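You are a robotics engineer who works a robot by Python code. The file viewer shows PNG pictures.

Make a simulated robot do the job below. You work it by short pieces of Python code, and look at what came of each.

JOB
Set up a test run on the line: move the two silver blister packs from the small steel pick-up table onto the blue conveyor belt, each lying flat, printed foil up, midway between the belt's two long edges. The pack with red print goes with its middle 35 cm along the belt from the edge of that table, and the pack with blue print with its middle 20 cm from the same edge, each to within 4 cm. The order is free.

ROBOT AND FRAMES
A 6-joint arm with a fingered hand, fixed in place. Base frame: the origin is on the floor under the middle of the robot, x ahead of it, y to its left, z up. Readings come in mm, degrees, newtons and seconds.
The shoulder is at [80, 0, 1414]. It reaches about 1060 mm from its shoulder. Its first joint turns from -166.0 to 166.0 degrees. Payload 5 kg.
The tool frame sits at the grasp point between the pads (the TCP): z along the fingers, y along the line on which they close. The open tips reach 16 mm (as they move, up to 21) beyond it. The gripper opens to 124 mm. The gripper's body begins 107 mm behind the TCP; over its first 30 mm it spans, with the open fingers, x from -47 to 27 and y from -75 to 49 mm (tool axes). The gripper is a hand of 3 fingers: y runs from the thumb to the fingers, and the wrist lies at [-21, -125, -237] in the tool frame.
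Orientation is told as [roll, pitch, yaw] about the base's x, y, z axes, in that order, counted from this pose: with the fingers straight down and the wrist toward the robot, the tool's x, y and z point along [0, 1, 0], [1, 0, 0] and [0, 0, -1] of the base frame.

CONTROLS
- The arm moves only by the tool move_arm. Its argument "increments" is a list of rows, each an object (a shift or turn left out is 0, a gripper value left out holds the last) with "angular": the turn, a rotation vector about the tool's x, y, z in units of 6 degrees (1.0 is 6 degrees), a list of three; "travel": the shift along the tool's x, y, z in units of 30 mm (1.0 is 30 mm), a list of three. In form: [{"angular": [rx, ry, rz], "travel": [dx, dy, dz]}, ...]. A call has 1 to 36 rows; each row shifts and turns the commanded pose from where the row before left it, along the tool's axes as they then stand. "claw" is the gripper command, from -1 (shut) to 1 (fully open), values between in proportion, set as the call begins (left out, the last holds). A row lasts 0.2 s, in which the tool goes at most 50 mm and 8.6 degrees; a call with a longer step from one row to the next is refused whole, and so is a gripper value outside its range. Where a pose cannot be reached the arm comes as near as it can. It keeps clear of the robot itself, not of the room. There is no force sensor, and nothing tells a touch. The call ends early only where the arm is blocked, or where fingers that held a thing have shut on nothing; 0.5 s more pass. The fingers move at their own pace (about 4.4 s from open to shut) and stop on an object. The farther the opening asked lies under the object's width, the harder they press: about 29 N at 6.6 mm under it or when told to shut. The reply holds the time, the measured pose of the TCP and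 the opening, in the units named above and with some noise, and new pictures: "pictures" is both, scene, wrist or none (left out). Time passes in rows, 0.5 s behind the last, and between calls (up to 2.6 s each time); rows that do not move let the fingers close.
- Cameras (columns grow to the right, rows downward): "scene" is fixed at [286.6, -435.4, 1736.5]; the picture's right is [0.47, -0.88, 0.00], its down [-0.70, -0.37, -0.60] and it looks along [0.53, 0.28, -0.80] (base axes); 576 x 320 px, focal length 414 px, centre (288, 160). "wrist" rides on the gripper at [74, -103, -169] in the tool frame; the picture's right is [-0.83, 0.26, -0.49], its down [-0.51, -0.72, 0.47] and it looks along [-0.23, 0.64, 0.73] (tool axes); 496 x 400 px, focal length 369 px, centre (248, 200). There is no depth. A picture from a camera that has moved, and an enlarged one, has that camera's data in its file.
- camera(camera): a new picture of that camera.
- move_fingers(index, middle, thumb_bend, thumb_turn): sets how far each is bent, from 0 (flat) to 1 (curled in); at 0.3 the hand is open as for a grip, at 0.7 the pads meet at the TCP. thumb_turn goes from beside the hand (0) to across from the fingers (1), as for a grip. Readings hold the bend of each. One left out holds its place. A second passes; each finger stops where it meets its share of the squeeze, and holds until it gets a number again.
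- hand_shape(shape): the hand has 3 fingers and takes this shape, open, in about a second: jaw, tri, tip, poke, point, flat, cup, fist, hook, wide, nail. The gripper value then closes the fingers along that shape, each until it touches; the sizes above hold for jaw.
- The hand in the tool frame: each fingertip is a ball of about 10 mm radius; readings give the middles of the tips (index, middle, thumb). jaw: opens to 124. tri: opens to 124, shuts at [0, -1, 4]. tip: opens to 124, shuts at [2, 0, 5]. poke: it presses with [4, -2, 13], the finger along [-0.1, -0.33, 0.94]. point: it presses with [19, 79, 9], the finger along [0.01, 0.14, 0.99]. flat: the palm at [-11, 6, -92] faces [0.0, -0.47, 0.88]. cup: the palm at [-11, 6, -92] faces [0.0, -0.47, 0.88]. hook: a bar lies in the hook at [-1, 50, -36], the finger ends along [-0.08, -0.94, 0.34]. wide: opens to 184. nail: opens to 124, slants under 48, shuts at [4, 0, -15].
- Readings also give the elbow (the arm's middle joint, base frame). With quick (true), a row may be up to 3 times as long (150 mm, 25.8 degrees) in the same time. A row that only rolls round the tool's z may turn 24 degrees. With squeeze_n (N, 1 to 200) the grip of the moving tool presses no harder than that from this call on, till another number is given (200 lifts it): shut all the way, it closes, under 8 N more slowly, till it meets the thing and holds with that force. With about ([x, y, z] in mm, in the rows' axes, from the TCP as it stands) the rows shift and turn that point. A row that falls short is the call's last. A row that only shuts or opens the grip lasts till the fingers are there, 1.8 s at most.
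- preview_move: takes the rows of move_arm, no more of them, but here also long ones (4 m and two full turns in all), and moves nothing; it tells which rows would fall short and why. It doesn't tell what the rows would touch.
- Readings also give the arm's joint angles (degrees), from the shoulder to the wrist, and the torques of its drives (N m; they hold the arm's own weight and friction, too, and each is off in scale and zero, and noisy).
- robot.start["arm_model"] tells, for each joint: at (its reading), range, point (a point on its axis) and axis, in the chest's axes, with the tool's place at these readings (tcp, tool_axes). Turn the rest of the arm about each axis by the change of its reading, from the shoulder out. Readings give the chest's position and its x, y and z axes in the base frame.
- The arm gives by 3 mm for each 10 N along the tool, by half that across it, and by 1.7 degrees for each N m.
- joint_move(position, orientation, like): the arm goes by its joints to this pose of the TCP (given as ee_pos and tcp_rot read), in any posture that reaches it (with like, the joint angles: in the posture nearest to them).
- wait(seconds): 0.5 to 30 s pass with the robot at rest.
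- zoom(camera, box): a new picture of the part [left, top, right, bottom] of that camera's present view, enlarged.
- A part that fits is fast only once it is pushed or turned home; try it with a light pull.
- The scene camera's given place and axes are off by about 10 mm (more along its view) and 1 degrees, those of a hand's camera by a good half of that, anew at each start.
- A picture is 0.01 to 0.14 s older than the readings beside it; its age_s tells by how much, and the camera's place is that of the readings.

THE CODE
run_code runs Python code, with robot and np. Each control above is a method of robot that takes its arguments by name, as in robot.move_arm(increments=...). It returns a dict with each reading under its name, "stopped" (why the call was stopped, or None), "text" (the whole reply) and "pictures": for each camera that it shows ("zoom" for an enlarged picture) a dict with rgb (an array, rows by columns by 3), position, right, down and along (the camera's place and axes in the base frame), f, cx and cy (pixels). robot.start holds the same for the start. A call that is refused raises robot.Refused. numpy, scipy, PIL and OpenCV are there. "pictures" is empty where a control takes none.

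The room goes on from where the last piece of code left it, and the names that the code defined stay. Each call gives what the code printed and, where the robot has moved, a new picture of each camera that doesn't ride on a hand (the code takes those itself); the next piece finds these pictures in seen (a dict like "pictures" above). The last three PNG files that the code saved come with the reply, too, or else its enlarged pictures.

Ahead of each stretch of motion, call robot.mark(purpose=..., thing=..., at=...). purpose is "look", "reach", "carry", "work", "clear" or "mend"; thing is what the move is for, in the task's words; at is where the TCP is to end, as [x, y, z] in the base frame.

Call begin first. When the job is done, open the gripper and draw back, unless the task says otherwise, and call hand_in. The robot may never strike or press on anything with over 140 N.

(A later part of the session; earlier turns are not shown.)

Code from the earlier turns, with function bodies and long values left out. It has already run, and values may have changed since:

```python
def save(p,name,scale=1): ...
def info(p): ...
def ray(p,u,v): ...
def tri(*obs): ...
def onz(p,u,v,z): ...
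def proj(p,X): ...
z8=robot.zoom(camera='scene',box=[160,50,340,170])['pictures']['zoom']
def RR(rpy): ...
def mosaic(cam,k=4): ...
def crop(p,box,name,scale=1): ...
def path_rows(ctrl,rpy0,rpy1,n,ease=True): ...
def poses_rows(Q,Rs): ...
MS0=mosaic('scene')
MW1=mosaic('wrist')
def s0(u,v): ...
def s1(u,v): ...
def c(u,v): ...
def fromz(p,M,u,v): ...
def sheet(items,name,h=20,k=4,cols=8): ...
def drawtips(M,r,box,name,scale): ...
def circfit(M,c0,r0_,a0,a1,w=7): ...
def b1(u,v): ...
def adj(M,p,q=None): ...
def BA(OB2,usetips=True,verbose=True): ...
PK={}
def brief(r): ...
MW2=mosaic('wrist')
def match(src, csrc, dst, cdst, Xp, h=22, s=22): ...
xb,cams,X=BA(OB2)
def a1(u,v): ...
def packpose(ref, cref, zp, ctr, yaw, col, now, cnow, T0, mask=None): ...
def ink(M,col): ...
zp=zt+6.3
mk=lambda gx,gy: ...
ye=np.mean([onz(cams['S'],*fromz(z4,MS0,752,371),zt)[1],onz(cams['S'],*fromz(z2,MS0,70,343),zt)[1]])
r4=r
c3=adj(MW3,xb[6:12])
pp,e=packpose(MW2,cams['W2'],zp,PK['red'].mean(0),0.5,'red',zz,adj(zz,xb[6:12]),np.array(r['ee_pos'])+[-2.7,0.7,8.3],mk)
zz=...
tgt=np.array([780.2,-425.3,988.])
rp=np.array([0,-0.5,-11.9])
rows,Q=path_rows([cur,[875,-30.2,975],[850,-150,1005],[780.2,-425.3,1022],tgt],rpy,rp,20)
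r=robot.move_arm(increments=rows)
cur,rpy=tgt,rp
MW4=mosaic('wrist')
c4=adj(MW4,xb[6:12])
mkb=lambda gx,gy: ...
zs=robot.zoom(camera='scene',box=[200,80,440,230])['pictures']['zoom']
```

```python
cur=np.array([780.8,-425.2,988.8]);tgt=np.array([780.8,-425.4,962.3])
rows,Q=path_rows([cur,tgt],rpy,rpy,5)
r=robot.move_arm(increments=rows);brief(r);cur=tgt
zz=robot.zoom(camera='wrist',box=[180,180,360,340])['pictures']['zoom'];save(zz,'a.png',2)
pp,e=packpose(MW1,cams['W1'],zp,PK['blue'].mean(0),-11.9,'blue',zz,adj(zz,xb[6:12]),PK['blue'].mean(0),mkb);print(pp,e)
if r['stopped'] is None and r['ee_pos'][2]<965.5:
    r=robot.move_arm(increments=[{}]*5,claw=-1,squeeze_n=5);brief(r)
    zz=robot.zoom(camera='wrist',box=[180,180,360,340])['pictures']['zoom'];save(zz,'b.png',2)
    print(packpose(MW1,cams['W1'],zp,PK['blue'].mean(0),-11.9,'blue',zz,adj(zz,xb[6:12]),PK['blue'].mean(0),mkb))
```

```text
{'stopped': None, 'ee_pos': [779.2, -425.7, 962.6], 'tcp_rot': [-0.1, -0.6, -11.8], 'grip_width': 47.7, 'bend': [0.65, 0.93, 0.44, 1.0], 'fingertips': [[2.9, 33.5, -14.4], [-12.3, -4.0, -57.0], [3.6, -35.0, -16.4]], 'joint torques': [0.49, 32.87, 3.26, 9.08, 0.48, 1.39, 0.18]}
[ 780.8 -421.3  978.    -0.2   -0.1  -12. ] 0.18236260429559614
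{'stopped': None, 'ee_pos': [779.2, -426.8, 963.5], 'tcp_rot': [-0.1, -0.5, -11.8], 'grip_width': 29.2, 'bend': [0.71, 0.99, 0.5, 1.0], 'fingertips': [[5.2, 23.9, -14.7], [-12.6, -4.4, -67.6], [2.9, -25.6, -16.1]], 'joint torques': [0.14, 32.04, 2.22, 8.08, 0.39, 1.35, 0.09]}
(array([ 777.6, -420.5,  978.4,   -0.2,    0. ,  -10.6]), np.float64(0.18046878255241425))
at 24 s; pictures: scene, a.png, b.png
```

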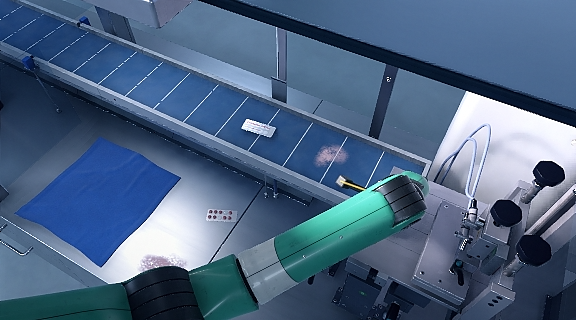

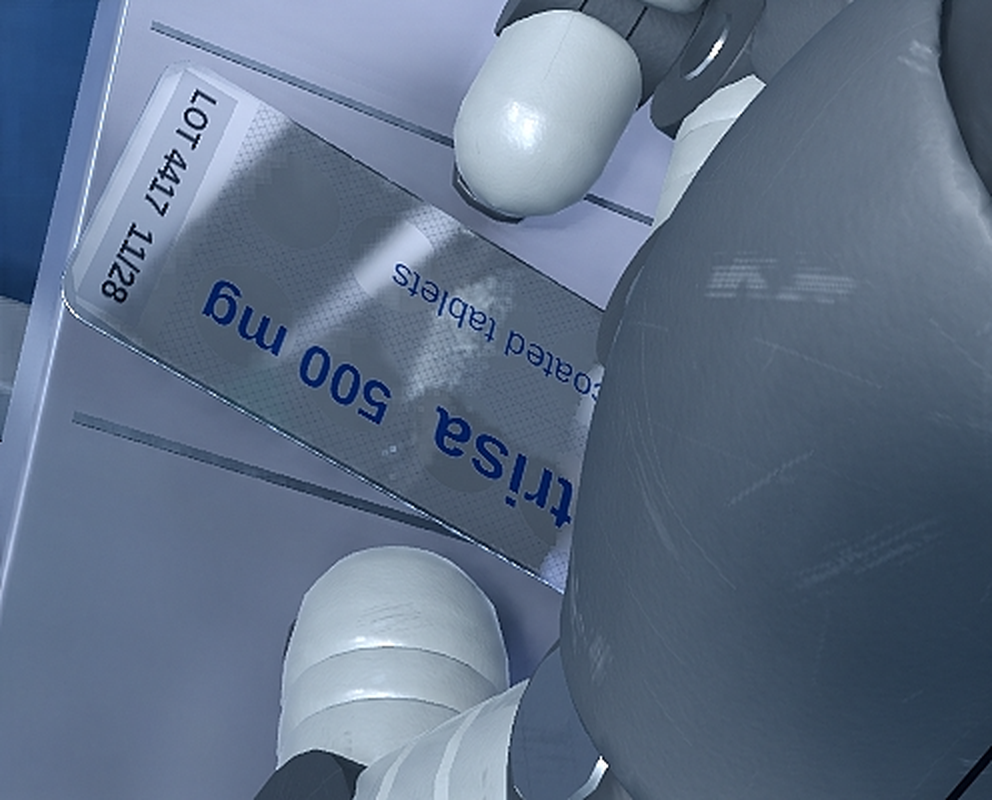

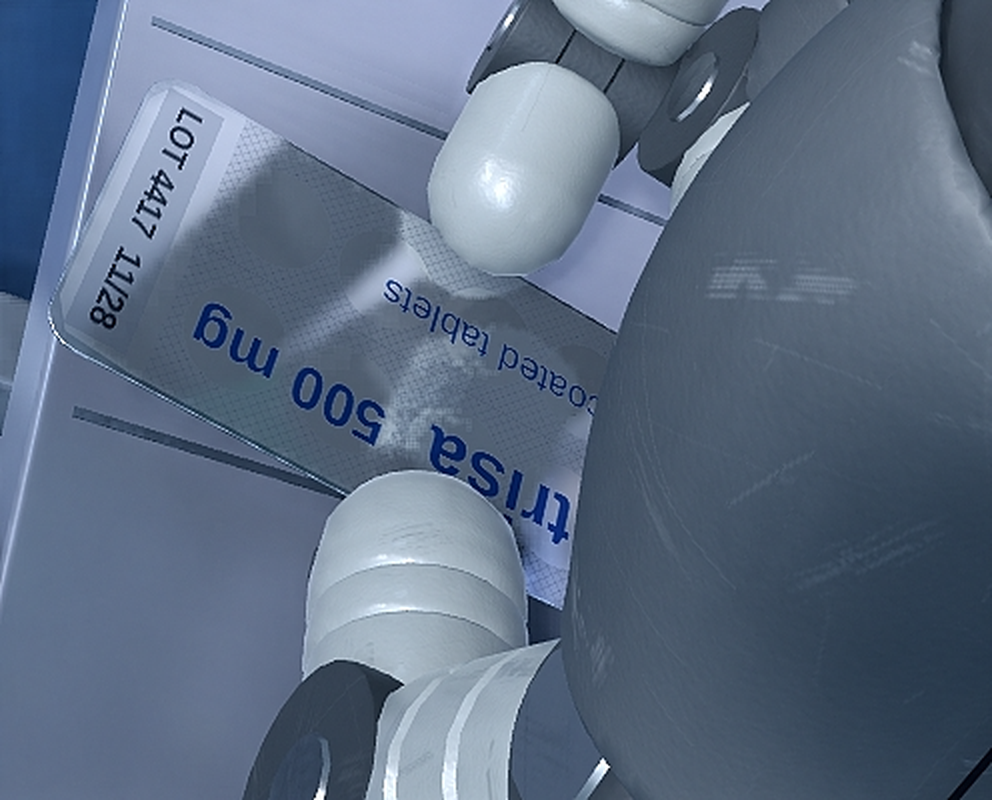

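```python
robot.mark(purpose='carry',thing='blister pack with blue print',at=[880,-184,926])
r=robot.move_arm(increments=poses_rows([cur+[0,0,8*i] for i in range(4)],[RR(rpy)]*4));brief(r);cur=cur+[0,0,24];r7=r
zz=robot.zoom(camera='wrist',box=[180,180,360,340])['pictures']['zoom'];save(zz,'a.png',2)
mkb2=lambda gx,gy:(((gy>-12)&(gx>0))|(gy>6))&(gy<30)
pp,e=packpose(MW1,cams['W1'],zp,PK['blue'].mean(0),-11.9,'blue',zz,adj(zz,xb[6:12]),np.array(r['ee_pos'])+[-2.5,6,9.5],mkb2);print(pp,e,pp[:3]-r['ee_pos'])
```

```text
{'stopped': None, 'ee_pos': [780.5, -425.9, 986.9], 'tcp_rot': [-0.1, -0.5, -11.8], 'grip_width': 23.5, 'bend': [0.72, 1.0, 0.5, 1.0], 'fingertips': [[5.0, 21.4, -13.7], [-12.8, -4.4, -69.7], [2.5, -24.9, -15.7]], 'joint torques': [1.26, 36.31, 2.82, 10.68, 0.55, 1.43, 0.18]}
[ 777.6 -421.8  996.1    1.    -0.2  -10.9] 0.1395958156741771 [-2.9  4.1  9.2]
at 25 s; pictures: scene, a.png
```

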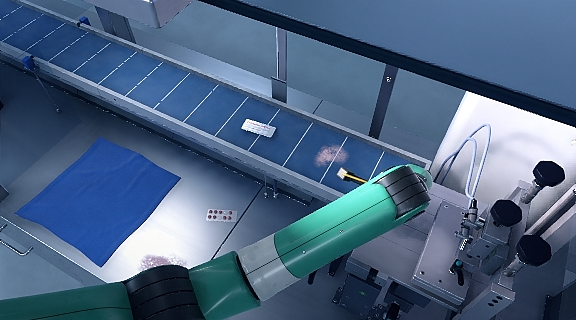

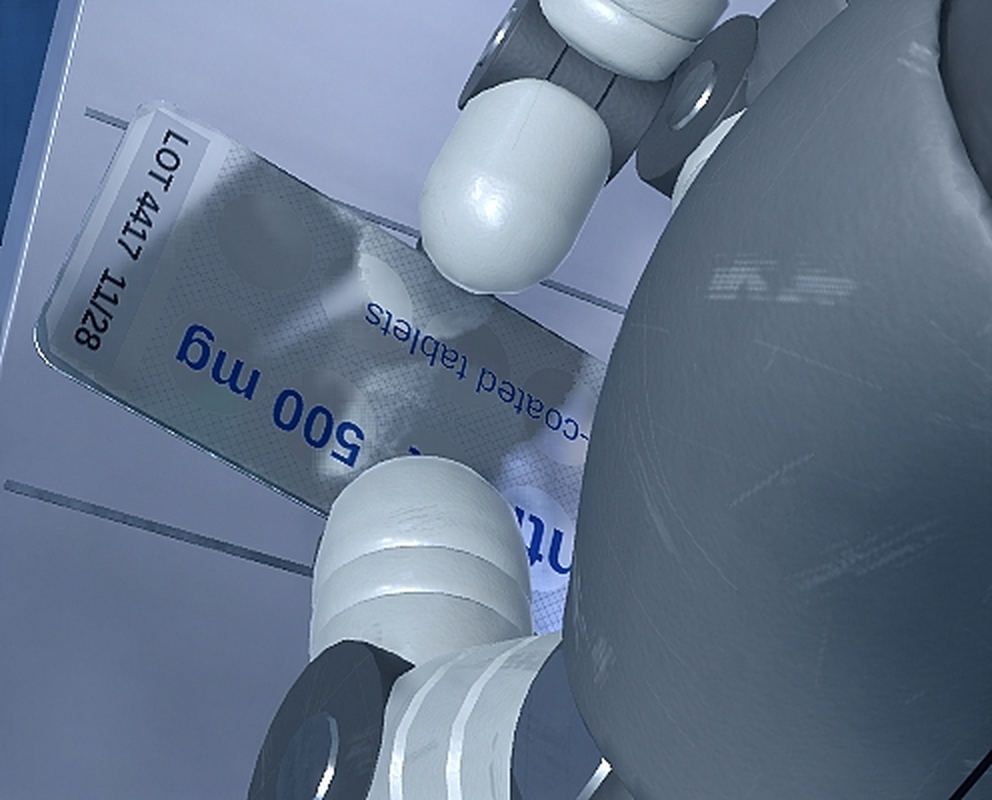

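```python
cur=np.array([780.5,-425.6,986.6]);tgt=np.array([880,ye+200-3.5,926.0])
rows,Q=path_rows([cur,[820,-385,997],[875,-270,985],[880,tgt[1],968],[880,tgt[1],942],tgt],rpy,[0,0,-1],17);print(Q)
r=robot.move_arm(increments=rows);brief(r);cur=tgt;rpy=np.array([0,0,-1.])
zz=robot.zoom(camera='wrist',box=[180,180,360,340])['pictures']['zoom'];save(zz,'a.png',2)
pp,e=packpose(MW1,cams['W1'],zp,PK['blue'].mean(0),-11.9,'blue',zz,adj(zz,xb[6:12]),np.array(r['ee_pos'])+[-3.5,3.5,9.2],mkb2);print(pp,e)
zs=robot.zoom(camera='scene',box=[230,100,380,190])['pictures']['zoom'];save(zs,'b.png',2)
```

```text
[[ 780.5 -425.6  986.6]
 [ 785.1 -420.7  987.8]
 [ 792.4 -412.7  989.4]
 [ 801.7 -401.5  991.1]
 [ 812.4 -387.3  992.5]
 [ 823.8 -370.5  993.2]
 [ 835.1 -351.4  992.8]
 [ 846.1 -330.5  991.3]
 [ 856.2 -308.3  988.9]
 [ 865.  -285.3  986. ]
 [ 871.9 -262.   982.7]
 [ 876.3 -239.1  978.8]
 [ 878.  -217.3  974.5]
 [ 879.1 -197.9  968.6]
 [ 880.  -183.9  958.4]
 [ 880.  -183.1  943.8]
 [ 880.  -183.1  932.8]
 [ 880.  -183.1  926. ]]
{'stopped': None, 'ee_pos': [880.0, -183.5, 925.8], 'tcp_rot': [-0.3, 0.2, -1.1], 'grip_width': 23.5, 'bend': [0.72, 1.0, 0.5, 1.0], 'fingertips': [[5.0, 21.4, -13.7], [-12.8, -4.4, -69.7], [2.5, -24.9, -15.7]], 'joint torques': [0.54, 32.92, 3.51, 10.24, 0.32, 1.44, 0.03]}
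[ 874.8 -178.7  934.9   -0.2    0.1   -0.2] 0.16687914654719824
at 29 s; pictures: scene, a.png, b.png
```

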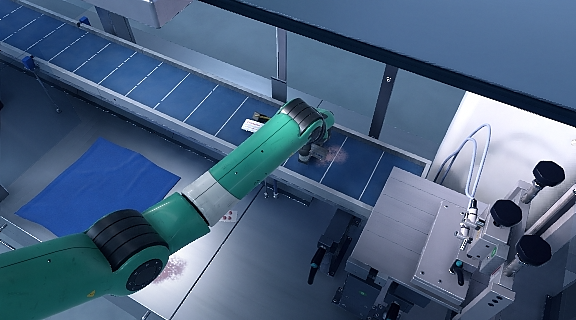

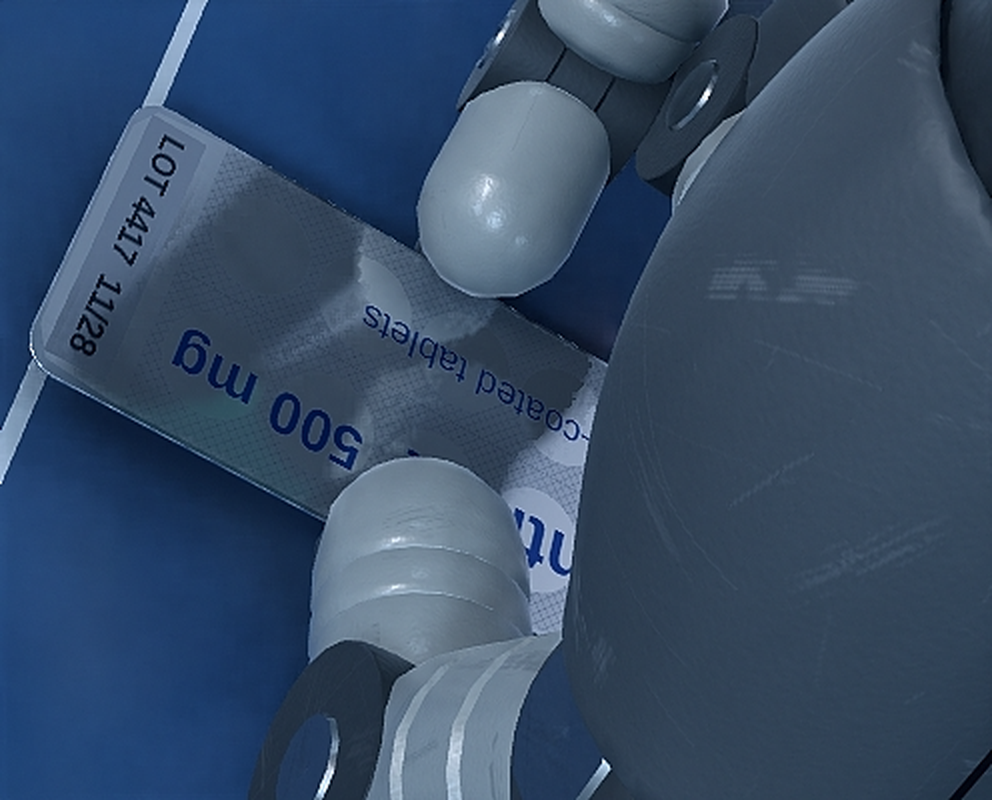

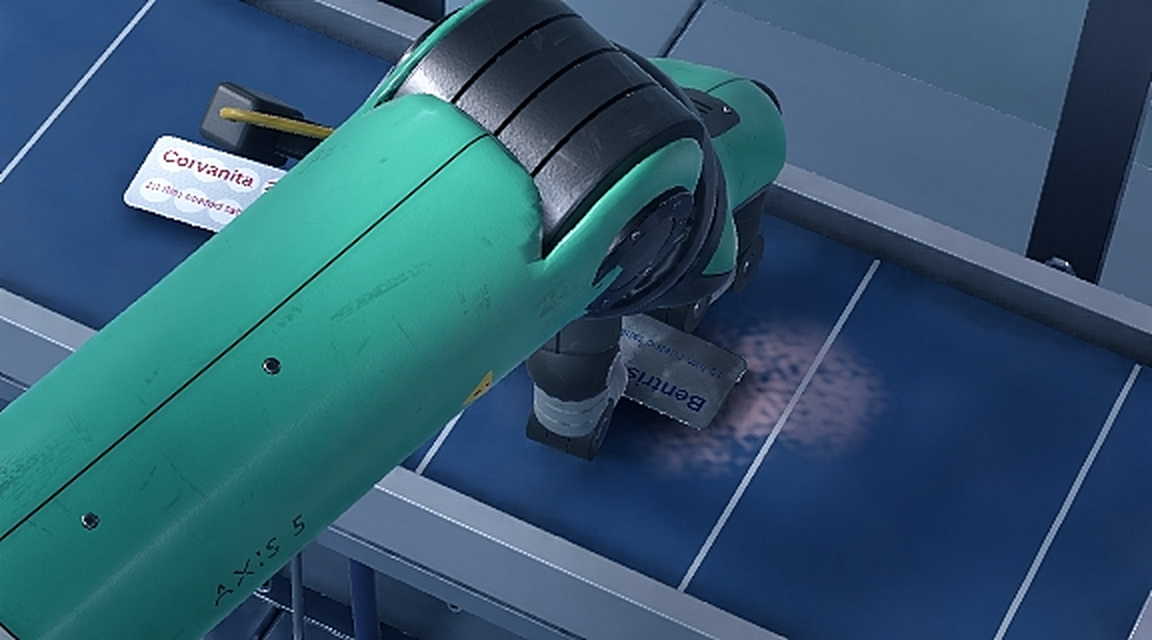

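```python
robot.mark(purpose='clear',thing='blister pack with blue print',at=[725,-195,1060])
up=cur+[-6,0,45]
rows,Q=path_rows([cur,cur+[-2,0,25],up],rpy,rpy,4)
r=robot.move_arm(increments=[{}],claw=47/62-1);brief(r)
if r['grip_width']>44:
    r=robot.move_arm(increments=rows);brief(r)
    rows,Q=path_rows([up,[850,-185,1015],[725,-195,1060]],rpy,rpy,12)
    r=robot.move_arm(increments=rows,claw=1);brief(r)
MW5=mosaic('wrist');save(MW5,'c.png',0.6);c5=adj(MW5,xb[6:12])
pr_,e1=packpose(MW2,cams['W2'],zp,PK['red'].mean(0),0.5,'red',MW5,c5,[872,-27,935],mk)
pb_,e2=packpose(MW1,cams['W1'],zp,PK['blue'].mean(0),-11.9,'blue',MW5,c5,[873,-178,935],None)
print(pr_,e1,pr_[1]-ye,pb_,e2,pb_[1]-ye)
zs=robot.zoom(camera='scene',box=[200,80,440,230])['pictures']['zoom'];save(zs,'b.png',2)
```

```text
{'stopped': None, 'ee_pos': [879.9, -183.2, 923.8], 'tcp_rot': [0.0, 0.1, -0.9], 'grip_width': 47.7, 'bend': [0.64, 0.93, 0.44, 1.0], 'fingertips': [[2.8, 33.3, -14.8], [-12.7, -4.4, -56.5], [2.4, -34.9, -16.1]], 'joint torques': [0.73, 35.18, 3.43, 10.39, 0.45, 1.68, 0.11]}
{'stopped': None, 'ee_pos': [872.9, -185.2, 970.0], 'tcp_rot': [0.0, 0.0, -0.9], 'grip_width': 47.7, 'bend': [0.64, 0.93, 0.44, 1.0], 'fingertips': [[2.8, 33.3, -14.8], [-12.7, -4.4, -56.5], [2.6, -35.2, -16.8]], 'joint torques': [0.88, 34.99, 3.22, 10.09, 0.58, 1.58, 0.12]}
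{'stopped': None, 'ee_pos': [725.2, -195.8, 1057.4], 'tcp_rot': [0.0, 0.0, -0.9], 'grip_width': 122.1, 'bend': [0.31, 0.93, 0.3, 0.97], 'fingertips': [[0.3, 70.1, 4.4], [-12.7, -4.4, -56.5], [0.6, -72.7, 1.8]], 'joint torques': [0.2, 28.96, 3.39, 8.52, 0.45, 1.7, 0.28]}
[871.6 -25.2 935.6   0.2   0.    7.7] 0.19763250272361263 354.4291161000026 [ 874.8 -177.1  934.9   -0.1   -0.     0.4] 0.20560324532046156 202.4979619551034
at 33 s; pictures: scene, c.png, b.png
```

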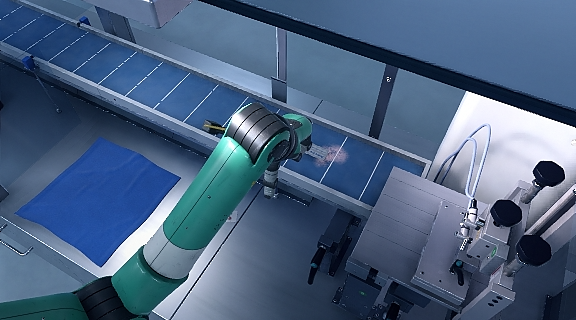

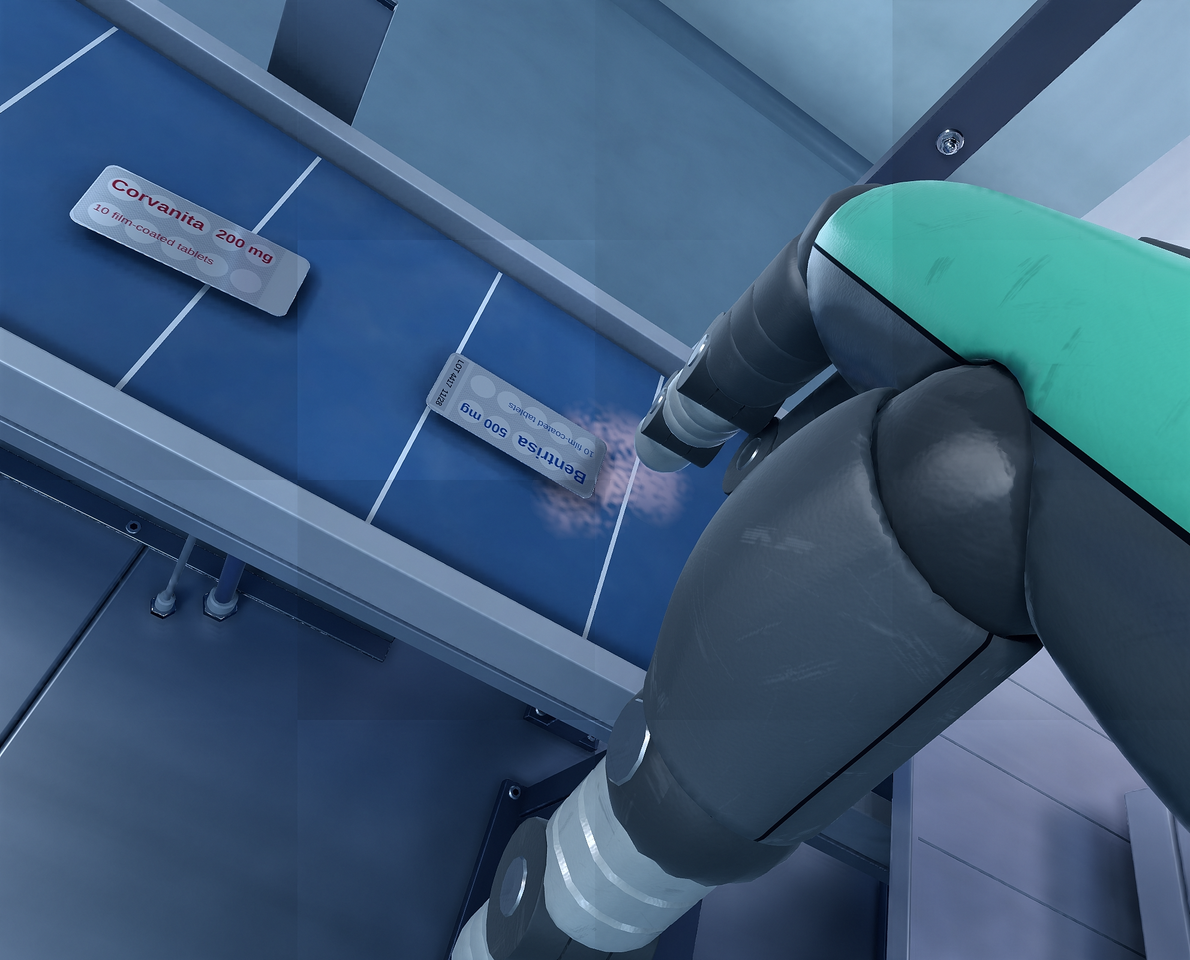

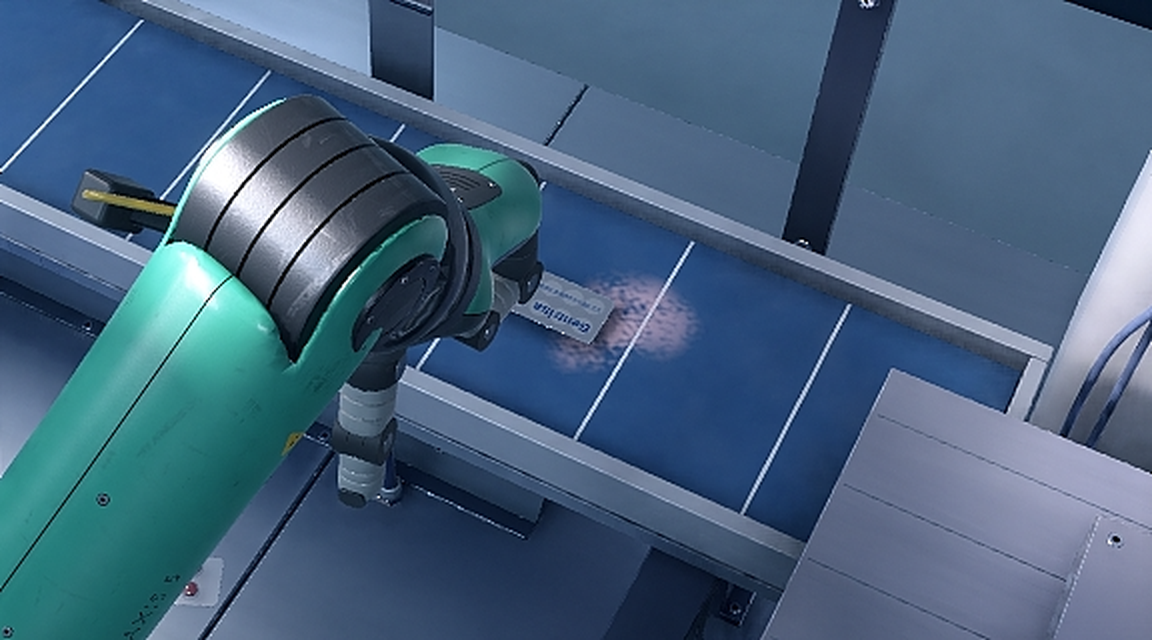

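Request:
hand_in()

```text
Handed in.
```

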